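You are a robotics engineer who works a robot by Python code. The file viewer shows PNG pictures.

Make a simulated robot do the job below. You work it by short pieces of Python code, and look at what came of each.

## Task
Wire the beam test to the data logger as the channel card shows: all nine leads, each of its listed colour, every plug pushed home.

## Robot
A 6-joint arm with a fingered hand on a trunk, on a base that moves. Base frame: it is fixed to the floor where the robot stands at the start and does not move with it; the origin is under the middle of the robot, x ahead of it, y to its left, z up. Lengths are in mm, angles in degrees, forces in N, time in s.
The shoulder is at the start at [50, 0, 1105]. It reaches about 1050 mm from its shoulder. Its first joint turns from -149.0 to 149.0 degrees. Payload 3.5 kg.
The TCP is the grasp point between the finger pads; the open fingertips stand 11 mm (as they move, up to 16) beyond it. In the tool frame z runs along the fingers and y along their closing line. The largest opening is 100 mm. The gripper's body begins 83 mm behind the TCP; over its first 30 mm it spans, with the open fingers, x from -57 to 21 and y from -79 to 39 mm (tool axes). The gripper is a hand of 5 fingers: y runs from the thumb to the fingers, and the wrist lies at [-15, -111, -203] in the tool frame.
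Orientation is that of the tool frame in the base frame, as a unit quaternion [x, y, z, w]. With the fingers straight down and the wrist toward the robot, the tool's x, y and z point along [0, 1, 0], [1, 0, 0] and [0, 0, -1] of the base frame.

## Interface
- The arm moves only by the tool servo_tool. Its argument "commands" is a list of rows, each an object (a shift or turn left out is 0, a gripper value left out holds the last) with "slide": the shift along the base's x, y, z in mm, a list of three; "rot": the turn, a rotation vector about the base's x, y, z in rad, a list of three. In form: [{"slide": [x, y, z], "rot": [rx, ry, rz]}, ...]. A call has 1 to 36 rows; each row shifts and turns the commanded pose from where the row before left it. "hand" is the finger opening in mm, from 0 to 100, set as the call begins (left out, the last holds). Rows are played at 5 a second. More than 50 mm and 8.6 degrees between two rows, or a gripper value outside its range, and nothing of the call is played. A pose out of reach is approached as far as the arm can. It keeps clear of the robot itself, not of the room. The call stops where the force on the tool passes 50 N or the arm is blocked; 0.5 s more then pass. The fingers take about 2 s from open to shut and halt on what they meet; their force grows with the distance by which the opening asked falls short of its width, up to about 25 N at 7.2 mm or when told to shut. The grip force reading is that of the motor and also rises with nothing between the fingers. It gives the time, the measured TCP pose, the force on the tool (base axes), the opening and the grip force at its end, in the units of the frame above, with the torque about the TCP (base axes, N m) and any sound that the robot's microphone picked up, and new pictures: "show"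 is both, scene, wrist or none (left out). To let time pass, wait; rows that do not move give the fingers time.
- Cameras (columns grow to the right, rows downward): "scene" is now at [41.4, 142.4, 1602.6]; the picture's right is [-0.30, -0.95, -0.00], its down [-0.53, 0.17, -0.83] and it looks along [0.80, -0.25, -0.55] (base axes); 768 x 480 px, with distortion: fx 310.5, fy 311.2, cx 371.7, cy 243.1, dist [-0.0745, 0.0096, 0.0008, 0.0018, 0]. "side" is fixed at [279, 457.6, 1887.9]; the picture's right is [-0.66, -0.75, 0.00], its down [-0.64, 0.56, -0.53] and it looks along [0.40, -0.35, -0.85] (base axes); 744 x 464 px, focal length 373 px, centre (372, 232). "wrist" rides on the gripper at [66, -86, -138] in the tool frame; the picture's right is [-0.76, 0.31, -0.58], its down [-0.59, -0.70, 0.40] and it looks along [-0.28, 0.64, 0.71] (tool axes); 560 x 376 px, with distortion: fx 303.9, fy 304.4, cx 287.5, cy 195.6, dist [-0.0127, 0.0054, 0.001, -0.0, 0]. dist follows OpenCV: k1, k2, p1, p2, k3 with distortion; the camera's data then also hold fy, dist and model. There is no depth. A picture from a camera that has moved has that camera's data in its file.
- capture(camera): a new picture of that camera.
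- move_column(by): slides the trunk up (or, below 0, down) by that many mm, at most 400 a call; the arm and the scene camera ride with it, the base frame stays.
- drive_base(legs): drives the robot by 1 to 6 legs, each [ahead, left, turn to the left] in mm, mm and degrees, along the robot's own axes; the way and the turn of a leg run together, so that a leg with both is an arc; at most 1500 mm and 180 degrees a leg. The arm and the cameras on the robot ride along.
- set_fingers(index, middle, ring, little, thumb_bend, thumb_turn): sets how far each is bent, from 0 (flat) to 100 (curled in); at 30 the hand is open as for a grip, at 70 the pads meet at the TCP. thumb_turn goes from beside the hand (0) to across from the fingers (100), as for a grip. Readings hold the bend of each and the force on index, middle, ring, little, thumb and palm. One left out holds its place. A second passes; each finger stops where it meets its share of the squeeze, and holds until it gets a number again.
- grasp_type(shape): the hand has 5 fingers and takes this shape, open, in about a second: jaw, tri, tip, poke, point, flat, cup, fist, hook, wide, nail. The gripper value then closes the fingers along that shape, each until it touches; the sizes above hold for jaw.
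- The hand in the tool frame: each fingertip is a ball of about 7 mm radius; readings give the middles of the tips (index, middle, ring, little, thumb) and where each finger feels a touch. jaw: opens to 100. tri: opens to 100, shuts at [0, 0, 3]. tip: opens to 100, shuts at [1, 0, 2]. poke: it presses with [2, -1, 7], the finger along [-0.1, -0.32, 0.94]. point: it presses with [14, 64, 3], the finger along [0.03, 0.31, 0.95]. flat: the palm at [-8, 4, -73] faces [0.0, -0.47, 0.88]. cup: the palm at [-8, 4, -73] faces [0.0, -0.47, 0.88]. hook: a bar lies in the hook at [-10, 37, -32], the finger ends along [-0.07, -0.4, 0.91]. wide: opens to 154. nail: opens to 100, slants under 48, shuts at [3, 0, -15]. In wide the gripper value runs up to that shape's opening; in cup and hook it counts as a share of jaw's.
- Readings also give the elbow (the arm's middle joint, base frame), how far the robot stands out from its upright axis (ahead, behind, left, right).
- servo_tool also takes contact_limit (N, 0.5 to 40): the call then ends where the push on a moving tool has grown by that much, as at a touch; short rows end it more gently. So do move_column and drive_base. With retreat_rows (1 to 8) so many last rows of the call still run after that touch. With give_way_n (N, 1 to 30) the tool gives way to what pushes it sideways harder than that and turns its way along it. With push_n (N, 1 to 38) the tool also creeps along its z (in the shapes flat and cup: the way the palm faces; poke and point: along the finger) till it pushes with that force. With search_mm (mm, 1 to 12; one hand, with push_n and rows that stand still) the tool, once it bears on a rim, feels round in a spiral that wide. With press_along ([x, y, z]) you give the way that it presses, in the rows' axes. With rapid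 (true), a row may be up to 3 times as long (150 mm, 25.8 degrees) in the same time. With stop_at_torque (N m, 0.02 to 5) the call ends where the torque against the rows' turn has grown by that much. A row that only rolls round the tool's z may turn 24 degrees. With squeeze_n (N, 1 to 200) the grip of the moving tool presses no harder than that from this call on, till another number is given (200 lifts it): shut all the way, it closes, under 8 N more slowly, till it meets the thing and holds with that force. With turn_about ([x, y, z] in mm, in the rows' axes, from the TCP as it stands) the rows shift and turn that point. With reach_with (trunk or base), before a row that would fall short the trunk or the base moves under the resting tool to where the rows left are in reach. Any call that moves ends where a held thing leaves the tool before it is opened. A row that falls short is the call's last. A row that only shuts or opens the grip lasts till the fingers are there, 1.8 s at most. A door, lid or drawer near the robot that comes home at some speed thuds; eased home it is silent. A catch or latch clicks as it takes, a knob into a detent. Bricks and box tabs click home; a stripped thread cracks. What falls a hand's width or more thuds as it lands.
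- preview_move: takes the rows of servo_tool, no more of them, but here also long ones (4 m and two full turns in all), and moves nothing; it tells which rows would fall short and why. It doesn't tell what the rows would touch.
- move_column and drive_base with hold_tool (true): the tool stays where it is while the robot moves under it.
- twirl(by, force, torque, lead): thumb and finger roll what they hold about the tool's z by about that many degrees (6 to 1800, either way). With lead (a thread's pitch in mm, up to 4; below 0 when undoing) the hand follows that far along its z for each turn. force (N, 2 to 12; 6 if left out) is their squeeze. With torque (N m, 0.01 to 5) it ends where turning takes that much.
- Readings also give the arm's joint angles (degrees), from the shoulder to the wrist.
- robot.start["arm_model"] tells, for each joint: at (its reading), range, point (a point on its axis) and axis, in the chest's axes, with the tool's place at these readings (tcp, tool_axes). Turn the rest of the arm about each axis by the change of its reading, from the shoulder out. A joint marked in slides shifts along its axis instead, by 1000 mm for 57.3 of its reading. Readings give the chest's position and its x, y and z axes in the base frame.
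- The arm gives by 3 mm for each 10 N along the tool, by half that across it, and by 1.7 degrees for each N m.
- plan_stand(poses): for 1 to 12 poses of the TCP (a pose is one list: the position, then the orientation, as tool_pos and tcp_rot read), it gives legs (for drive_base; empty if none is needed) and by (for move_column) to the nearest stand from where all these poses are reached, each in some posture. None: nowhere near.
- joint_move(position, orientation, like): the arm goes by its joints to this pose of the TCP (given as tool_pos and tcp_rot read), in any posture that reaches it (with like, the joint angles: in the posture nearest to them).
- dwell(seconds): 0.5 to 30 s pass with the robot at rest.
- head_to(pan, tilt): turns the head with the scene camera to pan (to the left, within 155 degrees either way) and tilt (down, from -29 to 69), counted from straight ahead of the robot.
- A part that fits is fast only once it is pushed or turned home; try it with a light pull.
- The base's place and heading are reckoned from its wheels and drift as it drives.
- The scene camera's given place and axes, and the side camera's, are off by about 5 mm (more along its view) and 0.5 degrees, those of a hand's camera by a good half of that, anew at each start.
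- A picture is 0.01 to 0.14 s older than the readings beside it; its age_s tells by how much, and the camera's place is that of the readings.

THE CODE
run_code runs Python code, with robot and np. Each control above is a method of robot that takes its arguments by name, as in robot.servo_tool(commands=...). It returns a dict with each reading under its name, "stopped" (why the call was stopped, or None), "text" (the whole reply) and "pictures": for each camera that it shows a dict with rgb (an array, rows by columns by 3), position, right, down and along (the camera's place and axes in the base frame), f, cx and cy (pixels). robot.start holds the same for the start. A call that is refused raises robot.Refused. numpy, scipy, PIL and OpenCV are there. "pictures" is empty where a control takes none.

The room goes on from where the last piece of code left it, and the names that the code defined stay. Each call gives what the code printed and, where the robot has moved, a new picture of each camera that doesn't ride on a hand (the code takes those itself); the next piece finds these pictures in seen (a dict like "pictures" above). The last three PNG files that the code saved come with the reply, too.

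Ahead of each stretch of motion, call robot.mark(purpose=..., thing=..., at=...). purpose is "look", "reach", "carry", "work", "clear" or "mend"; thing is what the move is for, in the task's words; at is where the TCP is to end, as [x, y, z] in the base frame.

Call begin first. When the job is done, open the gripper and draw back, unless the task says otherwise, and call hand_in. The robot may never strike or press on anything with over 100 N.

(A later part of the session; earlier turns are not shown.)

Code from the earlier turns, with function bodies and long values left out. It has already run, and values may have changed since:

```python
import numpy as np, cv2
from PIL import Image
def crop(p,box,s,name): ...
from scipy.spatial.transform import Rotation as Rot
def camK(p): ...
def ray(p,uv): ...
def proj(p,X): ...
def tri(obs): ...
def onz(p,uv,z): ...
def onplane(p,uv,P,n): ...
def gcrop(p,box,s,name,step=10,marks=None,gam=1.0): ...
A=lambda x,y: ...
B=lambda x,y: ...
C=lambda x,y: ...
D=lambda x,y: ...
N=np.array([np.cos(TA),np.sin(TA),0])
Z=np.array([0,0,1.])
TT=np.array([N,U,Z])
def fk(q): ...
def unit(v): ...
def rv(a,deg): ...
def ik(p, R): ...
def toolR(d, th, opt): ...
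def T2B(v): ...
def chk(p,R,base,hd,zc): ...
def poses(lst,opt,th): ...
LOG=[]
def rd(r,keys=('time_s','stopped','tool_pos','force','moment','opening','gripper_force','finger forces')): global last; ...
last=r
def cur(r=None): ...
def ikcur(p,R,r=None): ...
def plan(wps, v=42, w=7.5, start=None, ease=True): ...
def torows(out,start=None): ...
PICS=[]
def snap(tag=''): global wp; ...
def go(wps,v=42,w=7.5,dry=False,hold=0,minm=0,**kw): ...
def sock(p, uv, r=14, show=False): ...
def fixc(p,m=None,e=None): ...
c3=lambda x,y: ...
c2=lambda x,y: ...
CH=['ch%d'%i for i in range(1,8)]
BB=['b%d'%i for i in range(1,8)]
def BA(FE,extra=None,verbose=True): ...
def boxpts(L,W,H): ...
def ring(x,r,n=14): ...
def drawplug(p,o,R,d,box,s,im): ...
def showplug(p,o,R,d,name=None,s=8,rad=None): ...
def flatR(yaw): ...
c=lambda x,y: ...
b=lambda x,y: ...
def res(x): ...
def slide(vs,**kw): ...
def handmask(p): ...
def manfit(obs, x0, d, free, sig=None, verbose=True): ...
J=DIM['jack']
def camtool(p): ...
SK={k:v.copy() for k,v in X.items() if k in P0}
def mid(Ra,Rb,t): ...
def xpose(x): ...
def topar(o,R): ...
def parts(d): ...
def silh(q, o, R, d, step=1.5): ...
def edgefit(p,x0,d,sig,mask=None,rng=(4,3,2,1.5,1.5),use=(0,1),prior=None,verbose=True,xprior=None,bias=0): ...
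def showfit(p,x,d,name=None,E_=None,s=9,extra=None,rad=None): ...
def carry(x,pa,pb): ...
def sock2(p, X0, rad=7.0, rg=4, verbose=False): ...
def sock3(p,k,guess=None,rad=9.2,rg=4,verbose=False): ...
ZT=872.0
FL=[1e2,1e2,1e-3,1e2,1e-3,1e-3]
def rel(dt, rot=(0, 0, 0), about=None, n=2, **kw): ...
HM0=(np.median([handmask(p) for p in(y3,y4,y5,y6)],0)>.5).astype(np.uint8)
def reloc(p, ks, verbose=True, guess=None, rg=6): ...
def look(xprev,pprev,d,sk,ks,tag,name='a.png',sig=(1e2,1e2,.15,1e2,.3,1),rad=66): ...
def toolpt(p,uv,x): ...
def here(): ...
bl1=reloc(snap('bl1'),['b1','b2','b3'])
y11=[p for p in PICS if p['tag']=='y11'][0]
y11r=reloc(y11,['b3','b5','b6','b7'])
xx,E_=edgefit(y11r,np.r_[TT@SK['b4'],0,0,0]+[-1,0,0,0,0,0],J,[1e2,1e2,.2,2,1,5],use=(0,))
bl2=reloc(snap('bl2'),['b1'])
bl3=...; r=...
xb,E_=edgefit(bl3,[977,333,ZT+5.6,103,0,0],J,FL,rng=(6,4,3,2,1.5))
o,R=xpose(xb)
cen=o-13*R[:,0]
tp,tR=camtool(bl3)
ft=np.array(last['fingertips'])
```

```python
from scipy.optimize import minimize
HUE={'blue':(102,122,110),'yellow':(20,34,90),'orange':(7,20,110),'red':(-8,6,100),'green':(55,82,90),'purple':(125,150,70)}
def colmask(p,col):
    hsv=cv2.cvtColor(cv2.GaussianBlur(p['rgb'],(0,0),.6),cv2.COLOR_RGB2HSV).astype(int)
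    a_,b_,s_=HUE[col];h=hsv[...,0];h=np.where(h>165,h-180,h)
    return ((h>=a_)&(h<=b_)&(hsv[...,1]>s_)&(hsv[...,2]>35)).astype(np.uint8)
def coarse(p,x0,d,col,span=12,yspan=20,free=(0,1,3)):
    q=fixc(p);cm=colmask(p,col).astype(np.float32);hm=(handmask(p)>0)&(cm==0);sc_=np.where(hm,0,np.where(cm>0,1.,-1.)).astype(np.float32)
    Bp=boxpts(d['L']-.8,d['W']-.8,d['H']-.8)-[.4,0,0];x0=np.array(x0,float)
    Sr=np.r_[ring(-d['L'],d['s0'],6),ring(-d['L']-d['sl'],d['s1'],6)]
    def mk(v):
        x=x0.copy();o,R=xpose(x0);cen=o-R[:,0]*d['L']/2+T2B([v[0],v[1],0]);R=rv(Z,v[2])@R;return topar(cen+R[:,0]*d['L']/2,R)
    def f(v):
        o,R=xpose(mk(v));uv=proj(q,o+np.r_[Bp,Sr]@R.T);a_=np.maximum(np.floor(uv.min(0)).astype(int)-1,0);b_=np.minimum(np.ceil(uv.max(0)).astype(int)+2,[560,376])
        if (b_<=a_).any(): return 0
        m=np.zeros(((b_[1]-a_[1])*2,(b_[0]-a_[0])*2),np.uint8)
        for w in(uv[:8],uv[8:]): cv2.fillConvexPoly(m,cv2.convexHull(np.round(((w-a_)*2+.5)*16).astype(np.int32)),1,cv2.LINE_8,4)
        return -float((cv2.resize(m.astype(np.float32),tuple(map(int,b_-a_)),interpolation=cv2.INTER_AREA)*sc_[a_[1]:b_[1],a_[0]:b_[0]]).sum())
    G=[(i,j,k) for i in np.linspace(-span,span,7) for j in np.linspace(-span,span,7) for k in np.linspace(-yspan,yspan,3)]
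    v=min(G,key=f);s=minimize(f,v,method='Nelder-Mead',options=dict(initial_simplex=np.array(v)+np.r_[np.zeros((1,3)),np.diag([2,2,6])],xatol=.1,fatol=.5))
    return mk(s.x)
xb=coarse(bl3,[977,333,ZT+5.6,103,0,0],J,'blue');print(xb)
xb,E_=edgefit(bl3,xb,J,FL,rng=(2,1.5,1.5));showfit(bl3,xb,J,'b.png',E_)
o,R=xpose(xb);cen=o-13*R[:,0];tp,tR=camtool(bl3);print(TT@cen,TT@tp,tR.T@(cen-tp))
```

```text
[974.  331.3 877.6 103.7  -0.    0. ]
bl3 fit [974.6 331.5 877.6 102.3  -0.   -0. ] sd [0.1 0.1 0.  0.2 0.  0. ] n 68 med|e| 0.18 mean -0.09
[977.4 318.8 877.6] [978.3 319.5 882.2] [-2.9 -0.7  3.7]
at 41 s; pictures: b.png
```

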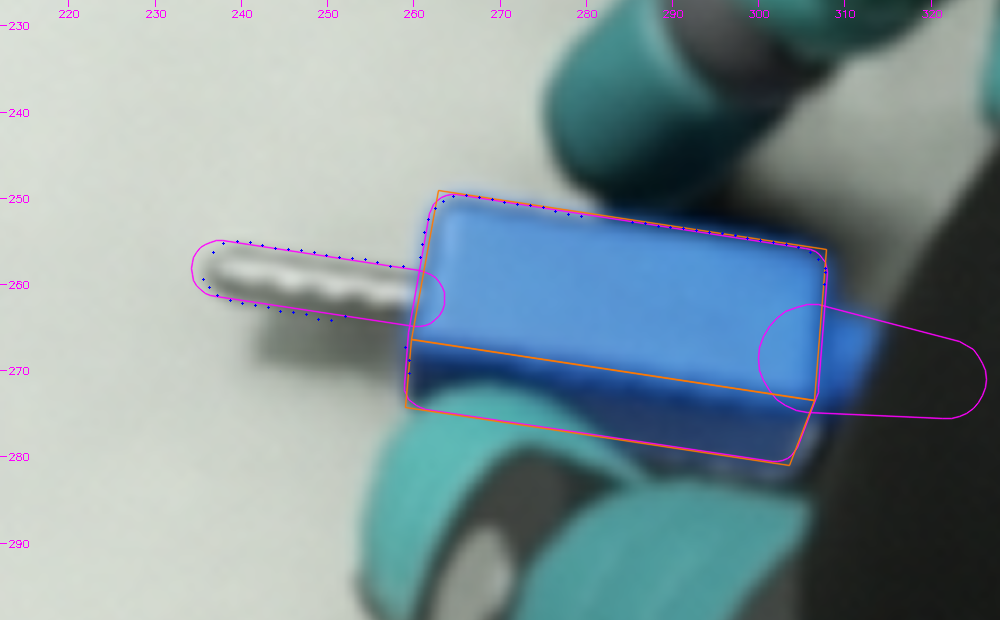

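```python
def step(p,R,n=2,ref=None,**kw):
    # from the pose seen in the picture ref to the pose p,R
    tp,tR=camtool(ref);d=p-tp;w_=Rot.from_matrix(R@tR.T).as_rotvec()
    rows=[{'slide':[float(v) for v in d/n],'rot':[float(v) for v in w_/n]}]*n
    r=robot.servo_tool(commands=rows,**kw);rd(r);return r
def dirv(yaw): return flatR(yaw)[:,0]
Rg=toolR(dirv(101),30,'B')
pg=cen-Rg@np.array([0,0.5,0])-dirv(101)*2.2;pg[2]=881.0
print(TT@pg)
step(pg,Rg,3,bl3)
r=slide([[0,0,0]],hand=0,squeeze_n=25);print(r['fingertips'],r.get('touch'))
bl4=reloc(snap('bl4'),['b1']);xb4=coarse(bl4,xb,J,'blue',span=4,yspan=8);xb4,E_=edgefit(bl4,xb4,J,[1e2,1e2,.3,1e2,.3,1],rng=(2,1.5,1.5));showfit(bl4,xb4,J,'b.png',E_)
o,R=xpose(xb4);tp,tR=camtool(bl4);print('centre in tool',tR.T@(o-13*R[:,0]-tp),TT@tp)
```

```text
[977.3 316.6 881. ]
time_s:41.8 | stopped:stopped in row 1: the held thing left the tool; the commanded pose is now the measured one | tool_pos:[904.8, 493.1, 883.1] | force:[0.0, -0.2, 0.7] | moment:[0.02, -0.03, 0.02] | opening:23.9 | gripper_force:0.1 | finger forces:[0.9, 0.0, 0.0, 0.0, 0.0, 0.0]
time_s:42.2 | stopped:None | tool_pos:[904.9, 493.1, 883.0] | force:[-0.2, 0.5, 0.5] | moment:[0.01, 0.0, 0.01] | opening:24.8 | gripper_force:0.1 | finger forces:[0.1, 0.1, 0.0, 0.0, 0.6, 0.1]
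   table [979.6 319.9 883. ] F [-0.1  0.5  0.5] M [0.01, -0.002, 0.01]
[[0.5, 14.5, 2.9], [-8.9, -11.9, -32.6], [-23.3, -16.3, -40.9], [-33.4, -16.4, -48.9], [-0.7, -17.7, 1.7]] [None, None, None, None, [-6.4, -18.6, 10.5]]
reloc ['b1'] shift [-0.4 -0.1 -0.5] rot [-0.01, 0.01, 0.0] res [-0.0, 0.0]
bl4 fit [974.7 331.3 877.5 102.3  -0.1   0.1] sd [0.2 0.1 0.3 0.3 0.3 1. ] n 69 med|e| 0.15 mean -0.11
centre in tool [-3.  -0.8  3.7] [978.4 319.3 882.2]
at 42 s; pictures: scene, side, b.png
```

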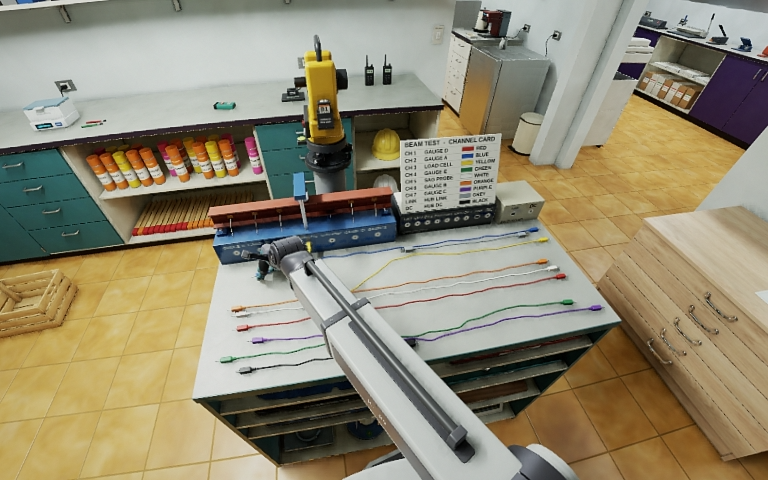

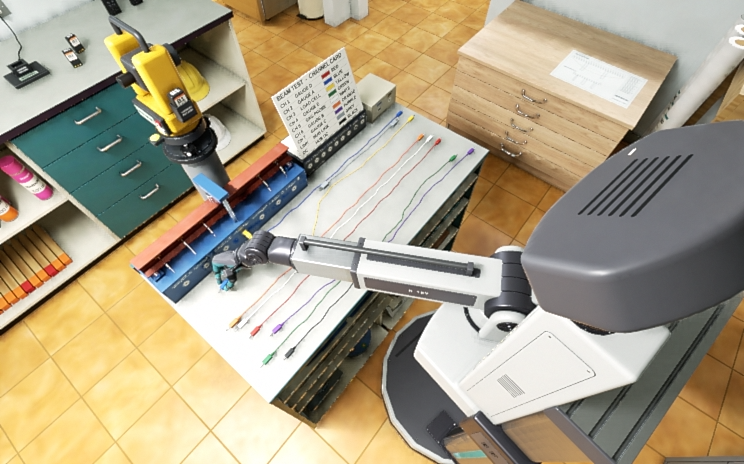

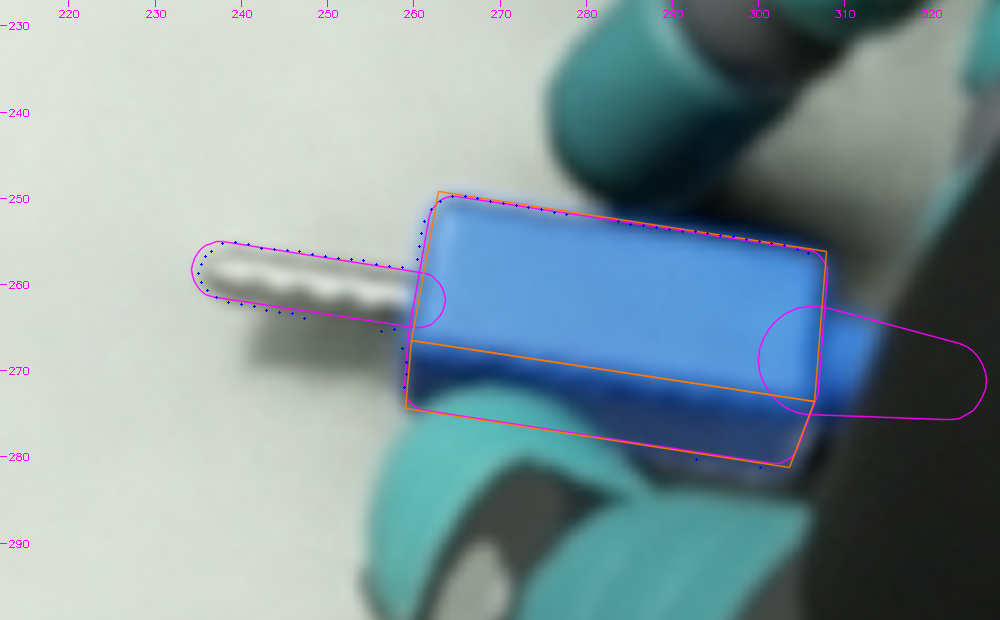

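```python
w=robot.capture(camera='wrist');print(w['text'],w['taken']);a=w['pictures']['wrist'];gcrop(a,(200,190,340,330),7,'a.png')
print(LOG[-2]['text']);print(LOG[-1]['text'])
```

```text
taken 
time_s: 41.8
tool_pos: [904.8, 493.1, 883.1]
tcp_rot: [0.621, 0.74, 0.151, -0.211]
force: [0.0, -0.2, 0.7]
moment: [0.02, -0.03, 0.02]
opening: 23.9
gripper_force: 0.1
shape: tip
bend: [59.0, 91.0, 94.0, 96.0, 60.0, 100.0]
finger forces: [0.9, 0.0, 0.0, 0.0, 0.0, 0.0]
fingertips: [[0.7, 18.3, 4.2], [-8.9, -11.9, -32.6], [-23.3, -16.3, -40.9], [-33.4, -16.4, -48.9], [0.4, -19.8, 1.7]]
touch: [[-5.6, 22.6, 10.3], -, -, -, -]
joint angles: [-36.4, 85.3, 0.0, 7.5, 10.0, -41.7, 31.4]
elbow: [741.9, 301.8, 1061.4]
joints allow a turn about the tool's z of: [140.0, -160.0]
trunk travel left (down, up): [-600.0, 110.0]
robot x, y, heading: [279.3, 0.6, -0.3]
stands out: [675.0, 321.0, 511.0, 310.0]
chest position: [280.5, 2.4, 1104.1]
chest axes: [[1.0, -0.0042, 0.0008], [0.0042, 1.0, -0.0015], [-0.0008, 0.0015, 1.0]]
head pan, tilt: [0.0, 45.0]
stopped in row 1: the held thing left the tool; the commanded pose is now the measured one
time_s: 42.2
tool_pos: [904.9, 493.1, 883.0]
tcp_rot: [0.621, 0.74, 0.151, -0.211]
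force: [-0.2, 0.5, 0.5]
mean force: [-0.38, -0.13, 0.61]
moment: [0.01, 0.0, 0.01]
opening: 24.8
gripper_force: 0.1
shape: tip
bend: [64.0, 91.0, 94.0, 96.0, 61.0, 100.0]
finger forces: [0.1, 0.1, 0.0, 0.0, 0.6, 0.1]
fingertips: [[0.5, 14.5, 2.9], [-8.9, -11.9, -32.6], [-23.3, -16.3, -40.9], [-33.4, -16.4, -48.9], [-0.7, -17.7, 1.7]]
touch: [-, -, -, -, [-6.4, -18.6, 10.5]]
joint angles: [-36.4, 85.3, 0.0, 7.6, 10.0, -41.7, 31.4]
elbow: [741.9, 301.8, 1061.4]
joints allow a turn about the tool's z of: [140.0, -160.0]
trunk travel left (down, up): [-600.0, 110.0]
robot x, y, heading: [279.3, 0.6, -0.3]
stands out: [676.0, 321.0, 510.0, 310.0]
chest position: [280.5, 2.5, 1104.1]
chest axes: [[1.0, -0.0042, 0.0008], [0.0042, 1.0, -0.0015], [-0.0008, 0.0015, 1.0]]
head pan, tilt: [0.0, 45.0]
at 43 s; pictures: a.png
```

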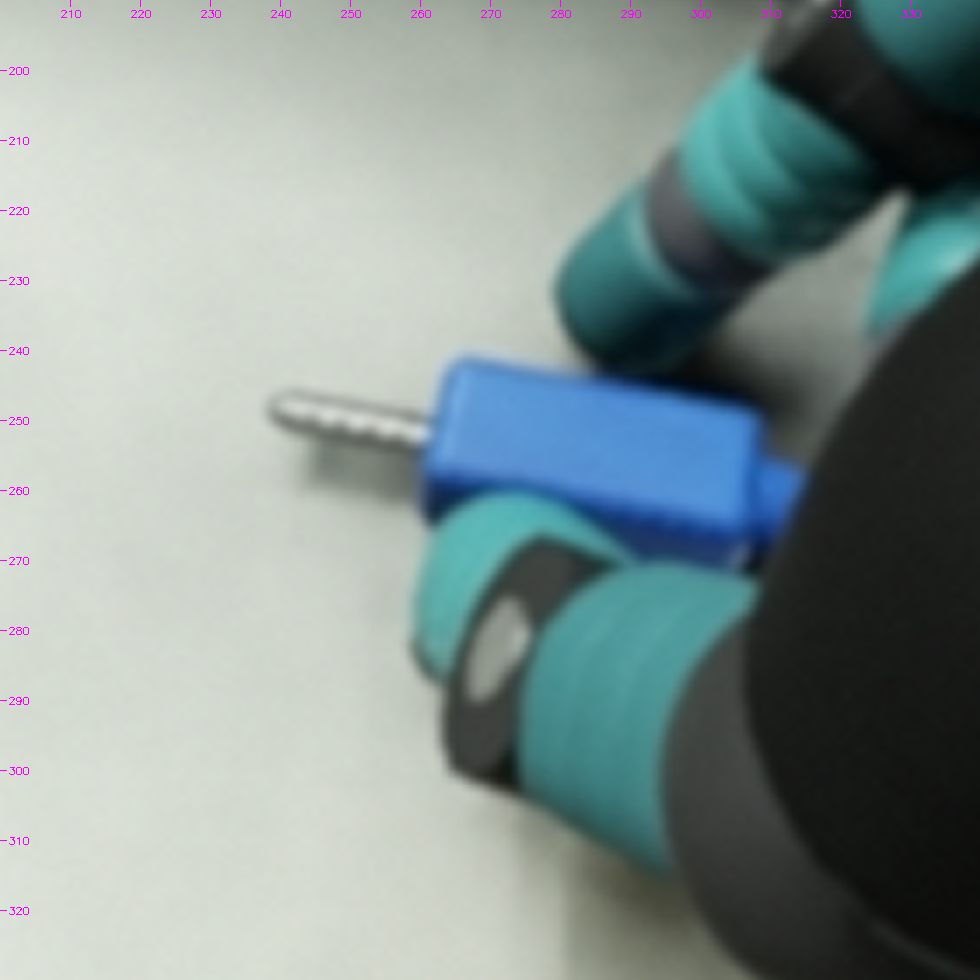

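```python
pg[2]=882.0
step(pg+T2B([2,0,0]),Rg,4,bl4,hand=22);print(last['fingertips'],last.get('touch'))
bl5=reloc(snap('bl5'),['b1']);xb4=coarse(bl5,xb,J,'blue',span=6,yspan=8);xb4,E_=edgefit(bl5,xb4,J,FL,rng=(2,1.5,1.5));showfit(bl5,xb4,J,'b.png',E_)
o,R=xpose(xb4);tp,tR=camtool(bl5);print('centre in tool',tR.T@(o-13*R[:,0]-tp),TT@tp,topar(tp,tR))
```

```text
time_s:44.4 | stopped:None | tool_pos:[906.0, 490.1, 883.6] | force:[-0.2, -0.5, 2.2] | moment:[-0.01, 0.05, 0.02] | opening:21.0 | gripper_force:0.0 | finger forces:[0.0, 0.0, 0.1, 0.0, 2.1, 0.0]
[[-0.1, 17.9, 4.0], [-8.9, -11.9, -32.6], [-23.3, -16.3, -40.9], [-33.4, -16.4, -48.9], [1.5, -18.3, 3.1]] [None, None, None, None, [-4.9, -20.0, 11.6]]
reloc ['b1'] shift [ 0.3 -1.1 -0.4] rot [-0.02, -0.0, -0.02] res [0.0, 0.0]
bl5 fit [981.3 333.1 877.6  98.1  -0.    0. ] sd [0.1 0.1 0.  0.2 0.  0. ] n 102 med|e| 0.48 mean -0.47
centre in tool [-0.9  3.9  5.6] [979.7 317.5 882.9] [ 979.7  317.5  882.9  101.    29.9 -179.9]
at 44 s; pictures: scene, side, b.png
```

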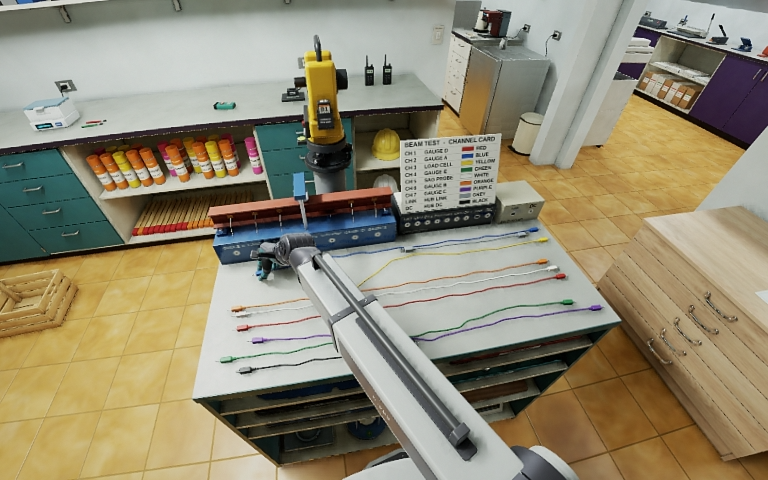

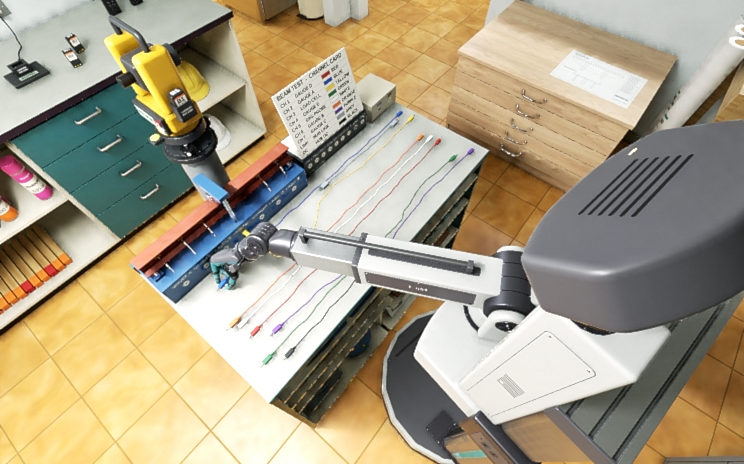

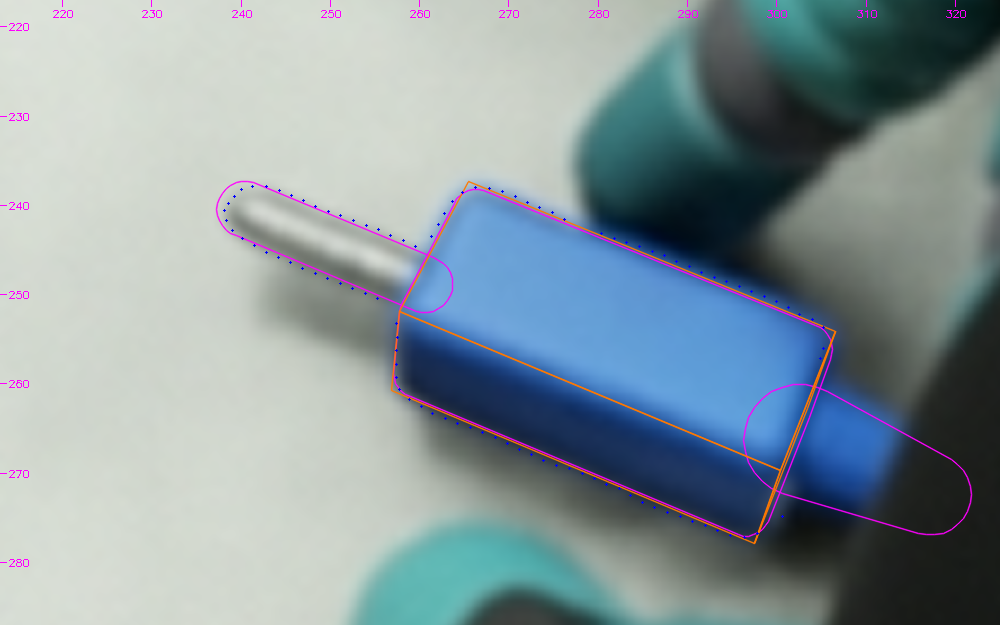

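```python
def grip(n=1):
    r=slide([[0,0,0]]*n,hand=0,squeeze_n=25)
    if r['gripper_force']<5: r=slide([[0,0,0]]*4)
    print(r['fingertips'],r.get('touch'));return r
def inhand(x,p,d=None):
    o,R=xpose(x);tp,tR=camtool(p);print('   centre in tool',tR.T@(o-(d or J)['L']/2*R[:,0]-tp),'tcp',TT@tp)
grip()
bl6=reloc(snap('bl6'),['b1']);xb6=coarse(bl6,xb4,J,'blue',span=4,yspan=6);xb6,E_=edgefit(bl6,xb6,J,[1e2,1e2,.2,1e2,.3,1],rng=(2,1.5,1.5));showfit(bl6,xb6,J,'b.png',E_);inhand(xb6,bl6)
```

```text
time_s:45.5 | stopped:None | tool_pos:[905.8, 489.9, 884.1] | force:[-1.7, -0.6, 3.7] | moment:[0.01, 0.08, 0.0] | opening:10.0 | gripper_force:0.1 | finger forces:[0.1, 0.0, 0.0, 0.0, 3.6, 0.0]
   table [979.9 316.6 884.1] F [-1.8 -0.3  3.7] M [0.024, 0.077, 0.0]
time_s:46.8 | stopped:None | tool_pos:[906.3, 489.9, 883.1] | force:[0.3, -0.2, 2.4] | moment:[-0.02, 0.01, 0.0] | opening:6.0 | gripper_force:11.0 | finger forces:[13.0, 0.0, 0.0, 0.1, 13.8, 0.1]
   table [980.4 316.5 883.1] F [ 0.3 -0.3  2.4] M [-0.018, 0.013, 0.0]
[[1.1, 13.6, 2.3], [-7.5, -13.5, -39.4], [-23.3, -18.6, -51.9], [-30.8, -18.0, -60.3], [2.6, -7.5, 2.8]] [[0.9, 10.0, 3.1], None, None, None, [0.0, -2.3, 4.0]]
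reloc ['b1'] shift [ 0.3 -1.  -0.4] rot [-0.02, -0.0, -0.02] res [0.0, 0.0]
bl6 fit [981.4 333.2 877.6  98.6  -0.1   0.1] sd [0.1 0.1 0.2 0.3 0.3 1. ] n 65 med|e| 0.3 mean -0.23
   centre in tool [-0.5  3.9  5.1] tcp [980.  317.3 882.3]
at 47 s; pictures: scene, side, b.png
```

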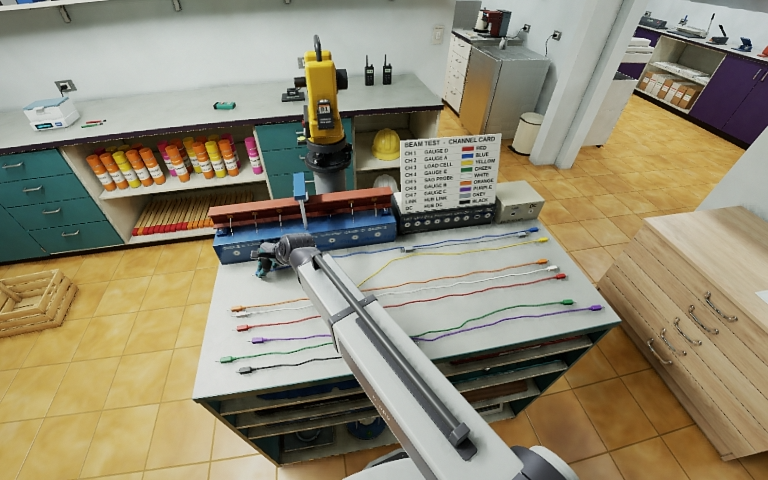

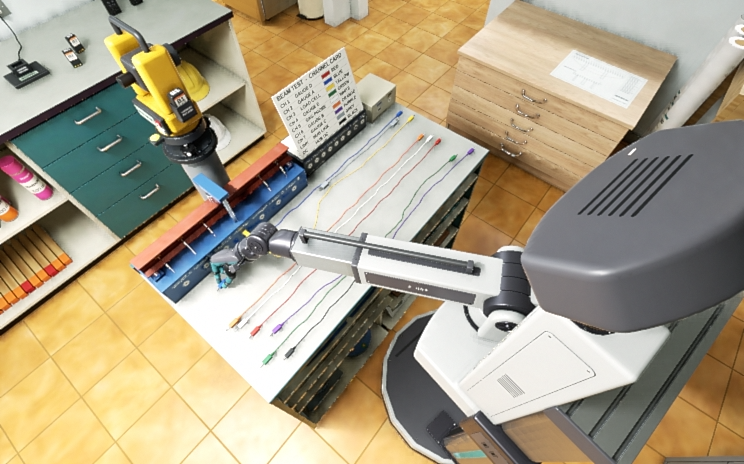

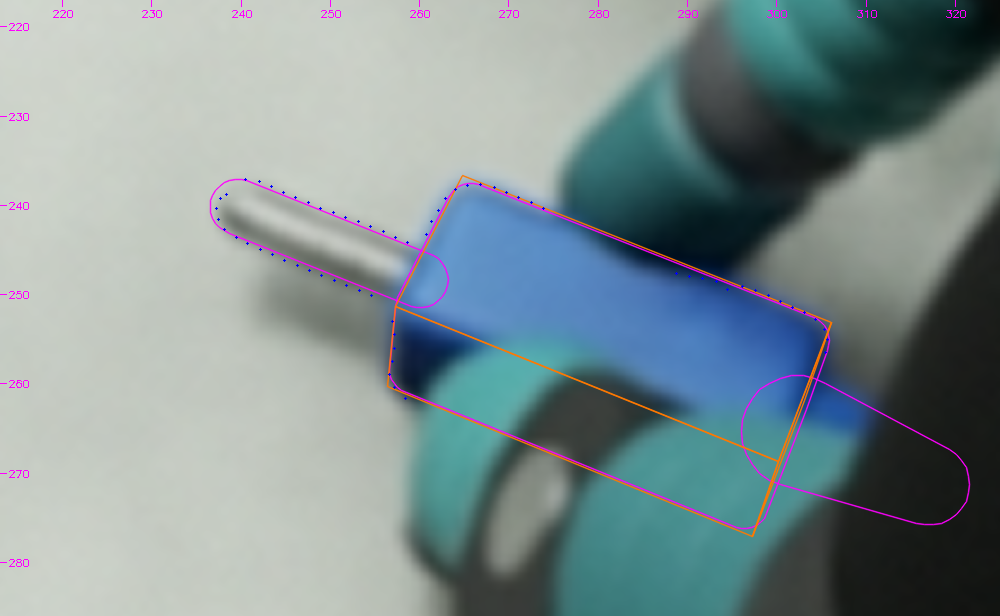

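```python
PYAW={k:0.23 for k in BB};PYAW.update({k:-0.53 for k in CH+['link','dc']})
def target(x,p,d,sk,off,pitch=0,roll=None):
    # tool pose that puts the held plug's tip 'off' mm before socket sk, square to the panel
    o,R=xpose(x);tp,tR=camtool(p)
    Rn=flatR(PYAW[sk])@rv([0,1,0],-pitch)@rv([1,0,0],x[5] if roll is None else roll);on=SK[sk]-Rn[:,0]*(d['pl']+off)
    return on+Rn@R.T@(tp-o),Rn@R.T@tR
def gofrom(ref,wps,**kw):
    # like go, but the start is the pose seen in the picture ref
    global last
    tp,tR=camtool(ref);l=dict(last);l['tool_pos']=list(tp);l['tcp_rot']=list(Rot.from_matrix(tR).as_quat());old=last;last=l
    try: return go(wps,**kw)
    finally:
        if last is l: last=old
pt,Rt=target(xb6,bl6,J,'b1',12);R0_=camtool(bl6)[1];h=TT@camtool(bl6)[0];print(TT@pt)
robot.mark(purpose='carry',thing='blue lead, left plug to GAUGE A',at=list(pt))
gofrom(bl6,[(T2B(h+[-1,1,14]),R0_),(T2B([972,352,925]),mid(R0_,Rt,.45)),(pt+T2B([-12,0,4]),mid(R0_,Rt,.95)),(pt,Rt)],v=25,w=7)
def look(xprev,pprev,d,sk,ks,tag,col=None,name='a.png',sig=(1e2,1e2,.15,1e2,.3,1),rad=66,dz=0):
    a=reloc(snap(tag),ks);xp=carry(xprev,pprev,a);xp[2]+=dz
    x0=coarse(a,xp,d,col,span=3,yspan=6) if col else xp
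    x,E_=edgefit(a,x0,d,sig,xprior=xp,rng=(2,1.5,1.5) if col else (3,2,1.5,1.5))
    o,R=xpose(x);tip=o+R[:,0]*d['pl'];inhand(x,a,d)
    print('tip',TT@tip,'to socket',TT@(SK[sk]-tip),'tips',last['fingertips'][0],last['fingertips'][4])
    showfit(a,x,d,name,E_,extra=[SK[sk]],rad=rad);return x,a,tip
x,a,tip=look(xb6,bl6,J,'b1',BB,'bl7','blue')
```

```text
[997.5 387.9 922.3]
time_s:50.5 | stopped:None | tool_pos:[909.8, 564.7, 920.4] | force:[-0.1, -0.9, -0.2] | moment:[-0.01, 0.0, -0.02] | opening:5.7 | gripper_force:10.7 | finger forces:[10.4, 0.0, 0.1, 0.0, 10.2, 0.1]
   table [997.5 389.4 920.4] err [ 0.   1.5 -1.9] [ 0.4 -0.5  0.1] F [-0.3 -0.9 -0.2]
reloc ['b1', 'b2', 'b3', 'b4', 'b5', 'b6', 'b7'] shift [-0.7 -2.2  0.1] rot [-0.07, -0.0, -0.04] res [0.0, -0.1, -0.0, 0.0, -0.1, 0.2, -0.1, -0.0, 0.2, -0.2, 1.2, -3.5, -0.1, 1.5]
bl7 fit [1011.7  383.6  916.9    2.9    0.5    0.5] sd [0.1 0.1 0.1 0.3 0.3 1. ] n 58 med|e| 0.23 mean -0.08
   centre in tool [-0.   3.6  5.4] tcp [995.6 386.3 921.4]
tip [1026.7  384.3  917. ] to socket [13.3  0.   0.6] tips [1.1, 14.1, 3.1] [2.6, -7.5, 2.8]
at 51 s; pictures: scene, side, a.png
```

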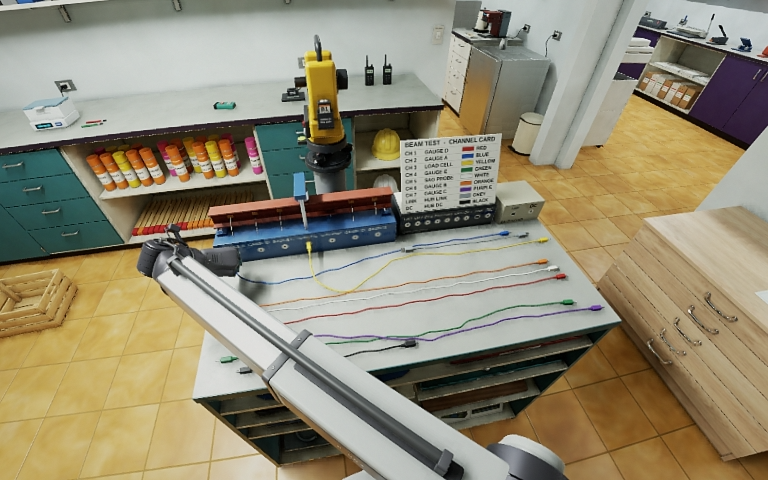

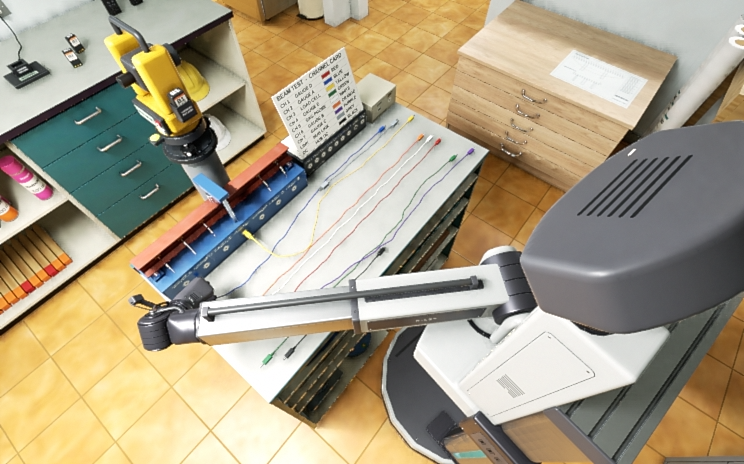

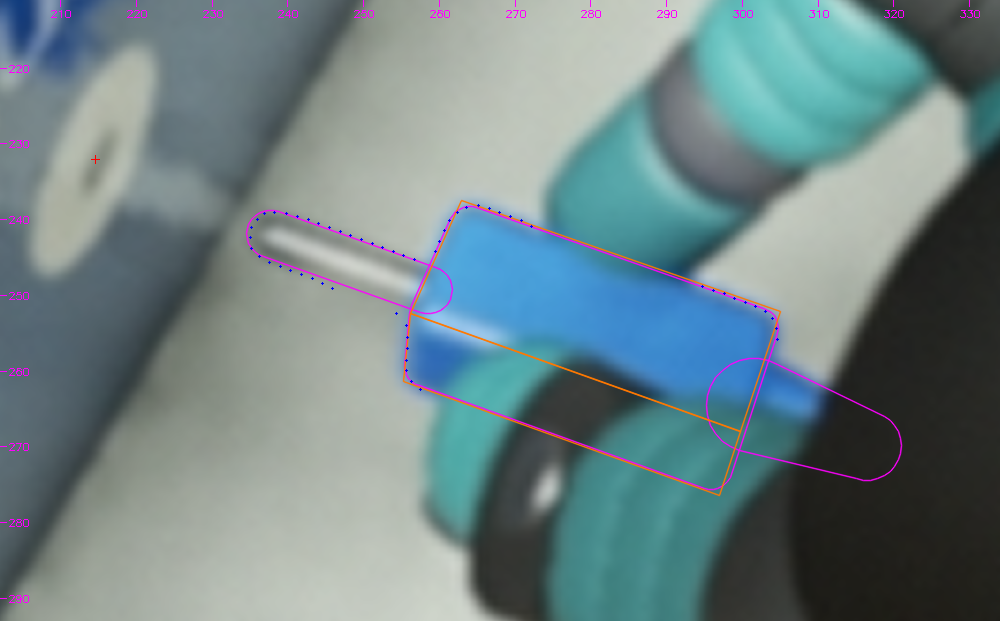

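```python
def enter(x,a,d,sk,depth=6,lim=3.0,dyaw=None,off=(0,0)):
    o,R=xpose(x);tip=o+R[:,0]*d['pl'];e=TT@(SK[sk]-tip);tp,tR=camtool(a)
    dy=(PYAW[sk]-x[3])*.8 if dyaw is None else dyaw
    Rr=Rot.from_rotvec(Z*np.radians(dy));dd=T2B([e[0]-2.5,e[1]+off[0],e[2]+off[1]])+(Rr.apply(tp-tip)-(tp-tip))
    n=max(2,int(np.ceil(np.linalg.norm(dd)/4.5)));ax=dirv(PYAW[sk])
    lat=dd-ax*(dd@ax);wl=np.array([.6,.4]+[0]*(n-2))
    rows=[{'slide':[float(v) for v in ax*(dd@ax)/n+lat*w_],'rot':[float(v) for v in Rr.as_rotvec()*w_]} for w_ in wl]
    k=int(np.ceil((depth+2.5)/1.5));rows+=[{'slide':[float(v) for v in ax*(depth+2.5)/k]}]*k
    r=robot.servo_tool(commands=rows,contact_limit=lim);rd(r);print('   rows',n,k,'F',TT@np.array(r['force']));return r
def axial(sk,ds,**kw):
    ax=dirv(PYAW[sk]);r=robot.servo_tool(commands=[{'slide':[float(v) for v in ax*s_]} for s_ in ds],**kw);rd(r)
    print('   table',here(),'F',TT@np.array(r['force']),[l for l in r['text'].split('\n') if 'sound' in l.lower() or 'click' in l.lower()]);return r
robot.mark(purpose='work',thing='blue plug into GAUGE A',at=list(pt+N*27))
enter(x,a,J,'b1')
x,a,tip=look(x,a,J,'b1',['b1','b2','b3'],'bl8','blue')
```

```text
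time_s:53.0 | stopped:stopped in row 8: the force on the tool changed by as much as was asked; the commanded pose now lies on the row's line, as far along as the tool got | tool_pos:[923.2, 566.0, 920.8] | force:[-1.9, -0.2, 0.0] | moment:[0.0, 0.0, -0.01] | opening:5.0 | gripper_force:16.6 | finger forces:[15.1, 0.0, 0.0, 0.0, 15.4, 0.0]
   rows 3 6 F [-1.9  0.1  0. ]
reloc ['b1', 'b2', 'b3'] shift [-0.7 -2.6 -0.3] rot [0.05, 0.02, -0.04] res [-0.0, 0.0, 0.1, -0.3, -0.1, 0.2]
bl8 fit [1026.1  383.3  917.8   -3.2    0.     0.9] sd [0.1 0.1 0.1 0.3 0.3 1. ] n 58 med|e| 0.26 mean -0.18
   centre in tool [-0.2  3.4  5.3] tcp [1010.4  387.4  922.4]
tip [1041.1  382.4  917.8] to socket [-1.1  1.9 -0.1] tips [1.0, 14.0, 3.5] [2.6, -7.5, 2.8]
at 53 s; pictures: scene, side, a.png
```

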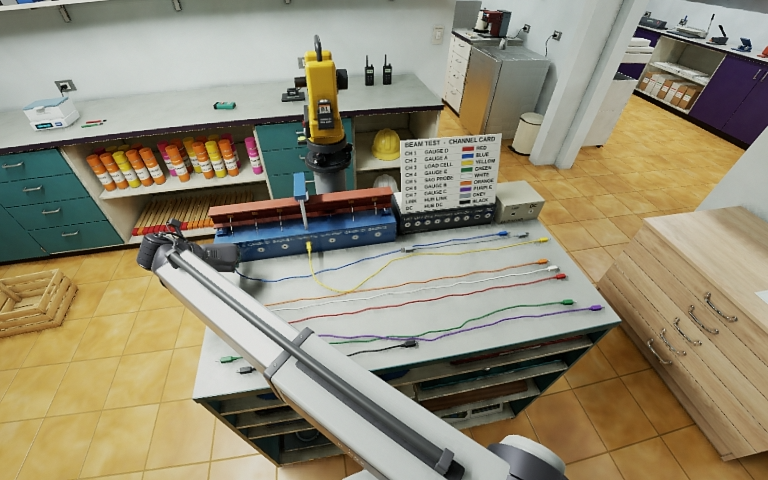

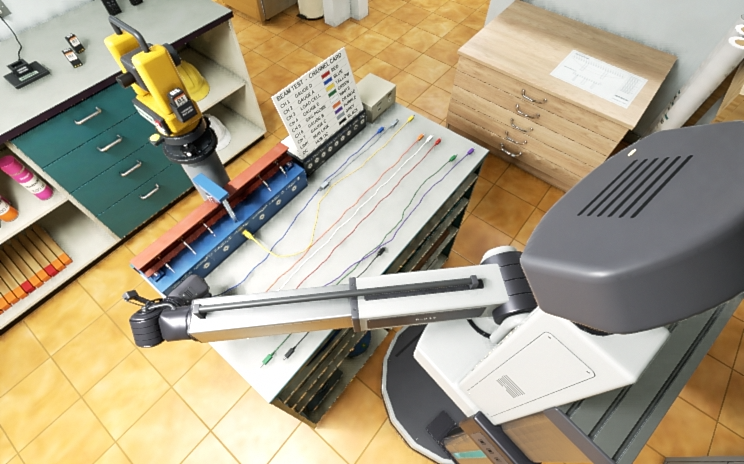

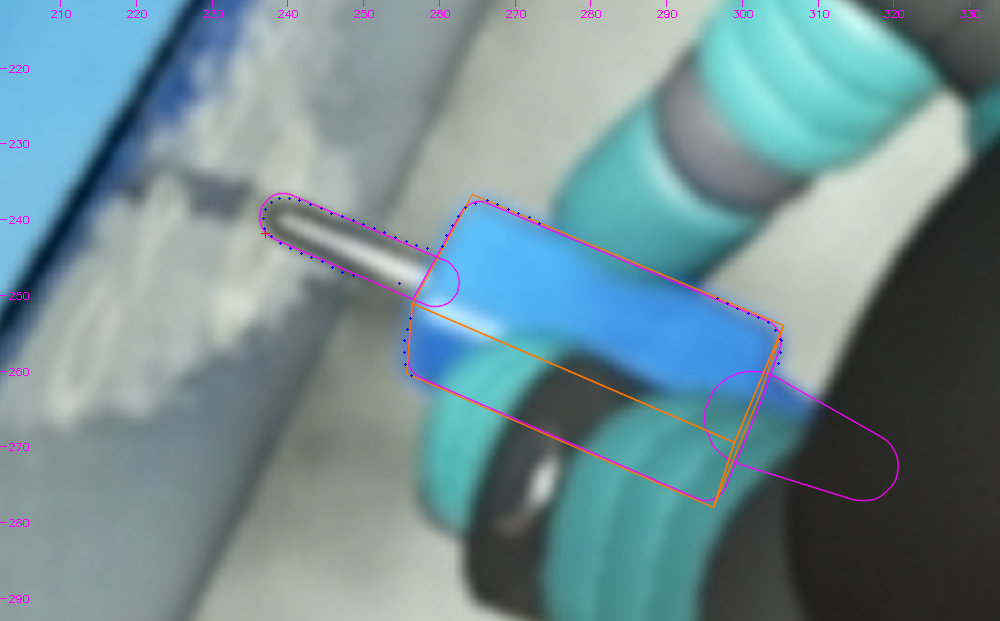

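```python
bl7,bl8=PICS[-2],PICS[-1];bl7r=reloc(bl7,['b1','b2','b3','b4']);bl8r=reloc(bl8,['b2','b3','b4'])
def pivotprior(p,d,c0,sg=.3):
    tp,tR=camtool(p);zt=tR.T@Z
    def f(x):
        o,R=xpose(x);return [((tR.T@(o-d['L']/2*R[:,0]-tp)-c0)@zt)/sg]
    return f
for p in(bl7r,bl8r):
    xx=coarse(p,carry(xb6,bl6,p),J,'blue',span=3,yspan=6)
    xx,E_=edgefit(p,xx,J,[1e2,1e2,1e2,1e2,1e2,2],prior=pivotprior(p,J,np.array([-.5,3.9,5.1])),rng=(2,1.5,1.5))
    o,R=xpose(xx);print(TT@(SK['b1']-o-R[:,0]*J['pl']))
im=[gcrop(p,(205,215,315,280),9,None) for p in(bl7,bl8)];Image.fromarray(np.vstack(im)).save('a.png')
gcrop(bl8,(0,0,560,376),2,'b.png',50,marks=proj(fixc(bl8r),[SK[k] for k in BB]))
print(last['text'])
```

```text
reloc ['b1', 'b2', 'b3', 'b4'] shift [-0.7 -2.4  0.1] rot [-0.04, 0.0, -0.02] res [-0.0, -0.0, 0.0, 0.0, 0.0, 0.2, -0.0, -0.1]
reloc ['b2', 'b3', 'b4'] shift [-0.6 -3.8 -1.2] rot [0.07, 0.02, -0.01] res [0.0, -0.1, 0.0, 0.1, -4.4, 5.2]
bl7 fit [1011.7  383.3  916.5    1.8   -1.4    1.1] sd [0.1 0.3 0.5 1.1 1.8 1.8] n 57 med|e| 0.18 mean -0.14
[13.3  0.5  1.6]
bl8 fit [1026.3  381.9  916.4   -4.5   -2.4    2.1] sd [0.1 0.2 0.3 0.7 1.2 1.8] n 56 med|e| 0.25 mean -0.18
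[-1.3  3.6  1.9]
time_s: 53.0
tool_pos: [923.2, 566.0, 920.8]
tcp_rot: [0.961, 0.095, 0.259, -0.027]
force: [-1.9, -0.2, 0.0]
moment: [0.0, 0.0, -0.01]
opening: 5.0
gripper_force: 16.6
shape: tip
bend: [64.0, 100.0, 100.0, 100.0, 70.0, 100.0]
finger forces: [15.1, 0.0, 0.0, 0.0, 15.4, 0.0]
fingertips: [[1.0, 14.0, 3.5], [-8.3, -16.0, -48.3], [-23.5, -19.3, -56.2], [-32.5, -16.7, -62.8], [2.6, -7.5, 2.8]]
touch: [[0.9, 10.4, 3.0], -, -, -, [2.1, -2.2, 2.7]]
joint angles: [-55.0, 89.0, 0.0, 18.2, -45.6, -96.3, 141.7]
elbow: [733.7, 570.3, 1093.6]
joints allow a turn about the tool's z of: [10.0, -120.0]
trunk travel left (down, up): [-600.0, 110.0]
robot x, y, heading: [279.3, 0.6, -0.3]
stands out: [655.0, 321.0, 717.0, 310.0]
chest position: [280.5, 2.2, 1105.3]
chest axes: [[1.0, -0.0042, 0.001], [0.0042, 1.0, -0.002], [-0.001, 0.002, 1.0]]
head pan, tilt: [0.0, 45.0]
stopped in row 8: the force on the tool changed by as much as was asked; the commanded pose now lies on the row's line, as far along as the tool got
at 53 s; pictures: a.png, b.png
```

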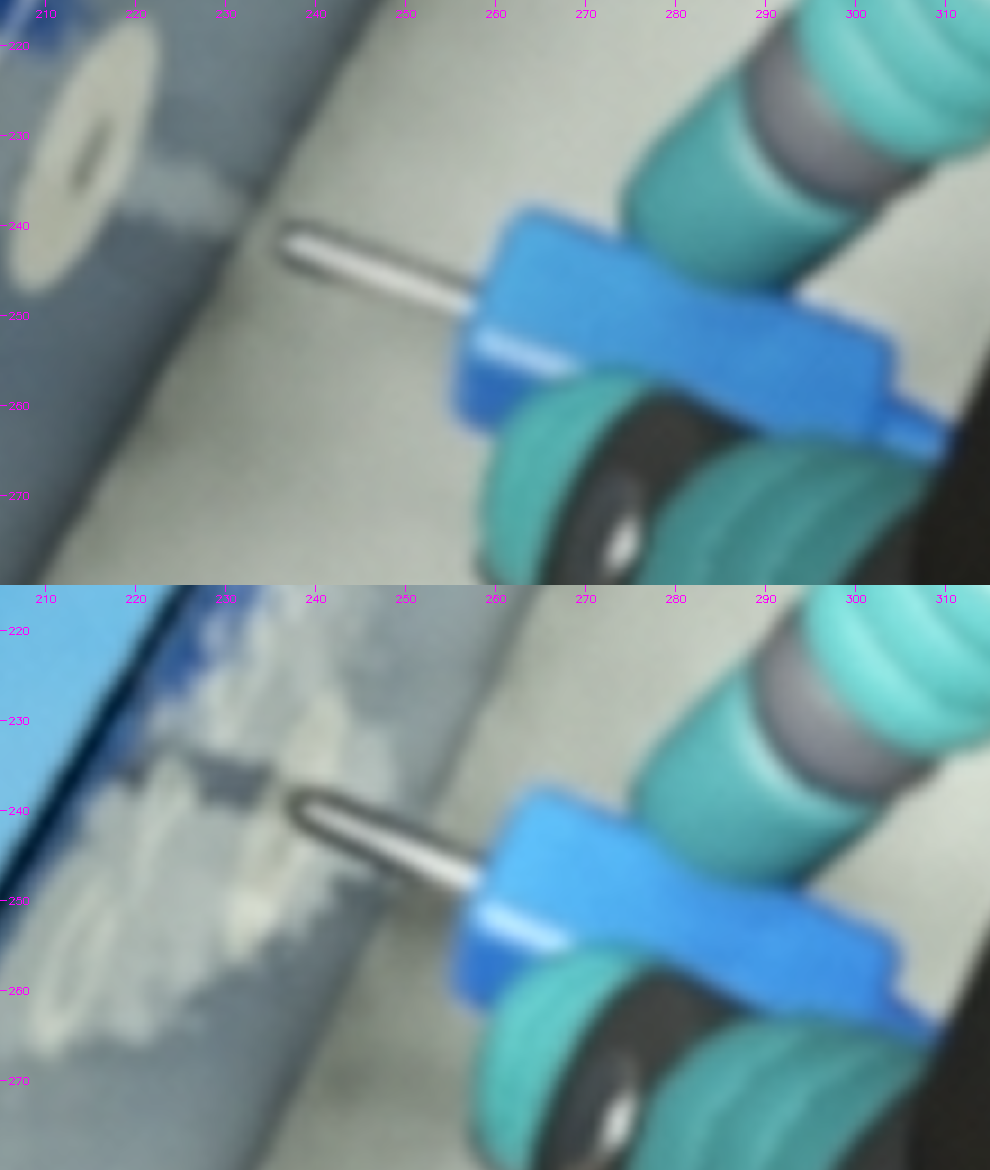

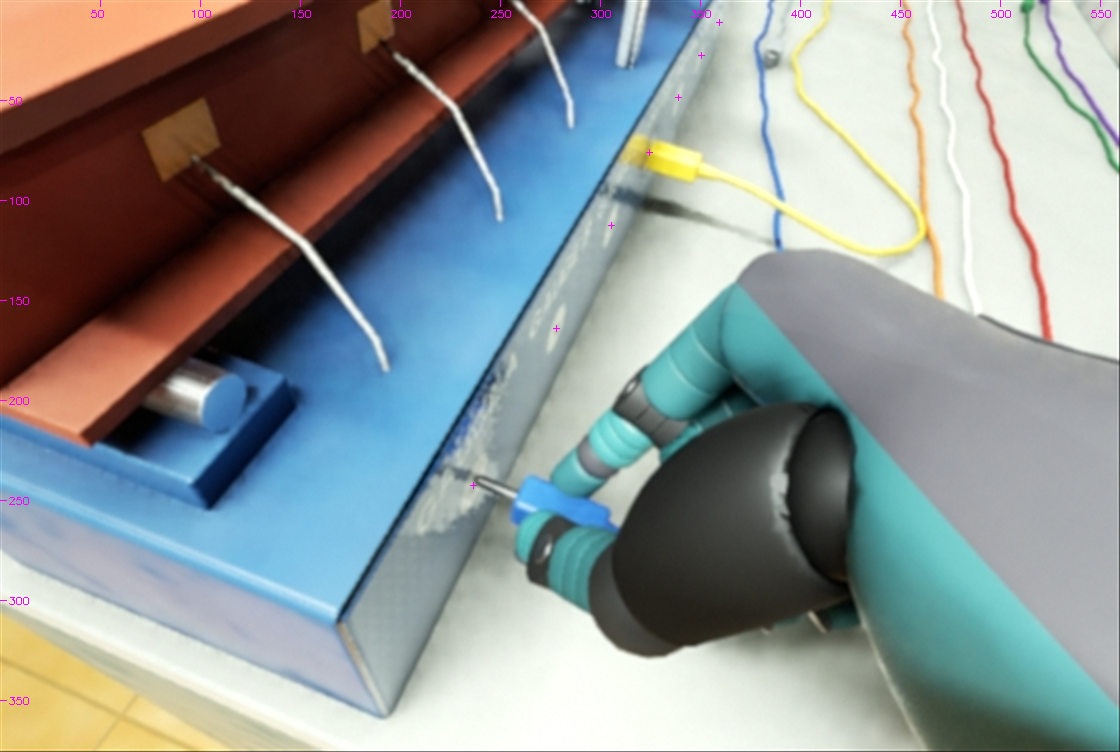

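```python
robot.mark(purpose='mend',thing='blue plug into GAUGE A',at=list(pt+N*27))
r=slide([[-2.5,0,0],[-1.5,0,-1.5]])
def look(xprev,pprev,d,sk,ks,tag,col=None,name='a.png',sig=(1e2,1e2,1e2,1e2,.3,1),rad=66,hb=None,pit=None):
    # hb: height of the plug's centre under the TCP
    a=reloc(snap(tag),ks);xp=carry(xprev,pprev,a);tp,tR=camtool(a)
    if hb is not None:
        o,R=xpose(xp);cen=o-R[:,0]*d['L']/2;v=unit(cen-fixc(a)['position']);xp[:3]+=TT@(v*(tp[2]-hb-cen[2])/v[2])
    if pit is not None: xp[4]=pit
    o,R=xpose(xp);c0=tR.T@(o-R[:,0]*d['L']/2-tp)
    x0=coarse(a,xp,d,col,span=3,yspan=6) if col else xp
    x,E_=edgefit(a,x0,d,sig,xprior=xp,rng=(2,1.5,1.5) if col else (3,2,1.5,1.5),prior=pivotprior(a,d,c0,.1))
    o,R=xpose(x);tip=o+R[:,0]*d['pl'];inhand(x,a,d)
    print('tip',TT@tip,'to socket',TT@(SK[sk]-tip),'tips',last['fingertips'][0],last['fingertips'][4])
    showfit(a,x,d,name,E_,extra=[SK[sk]],rad=rad);return x,a,tip
x,a,tip=look(x,a,J,'b1',['b1','b2','b3'],'bl9','blue',hb=3.3)
gcrop(a,(205,215,315,280),9,'b.png')
```

```text
time_s:53.9 | stopped:None | tool_pos:[920.9, 566.7, 921.6] | force:[-0.1, -0.8, 0.0] | moment:[-0.03, 0.01, 0.0] | opening:6.5 | gripper_force:10.9 | finger forces:[9.5, 0.1, 0.1, 0.1, 9.4, 0.0]
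   table [1008.8  389.4  921.6] F [-0.2 -0.8  0. ] M [-0.028, 0.015, 0.0]
reloc ['b1', 'b2', 'b3'] shift [-0.4 -0.8  0.8] rot [0.02, 0.01, -0.04] res [-0.0, 0.0, 0.1, -0.3, -0.0, 0.2]
bl9 fit [1022.4  383.4  917.9   -5.9    0.1    1.2] sd [0.1 0.1 0.1 0.3 0.3 1. ] n 60 med|e| 0.24 mean -0.16
   centre in tool [0.7 3.4 4.2] tcp [1006.5  388.1  921.2]
tip [1037.4  381.9  917.9] to socket [ 2.6  2.5 -0.3] tips [0.6, 15.3, 2.5] [3.9, -5.8, 2.7]
at 54 s; pictures: scene, side, a.png, b.png
```

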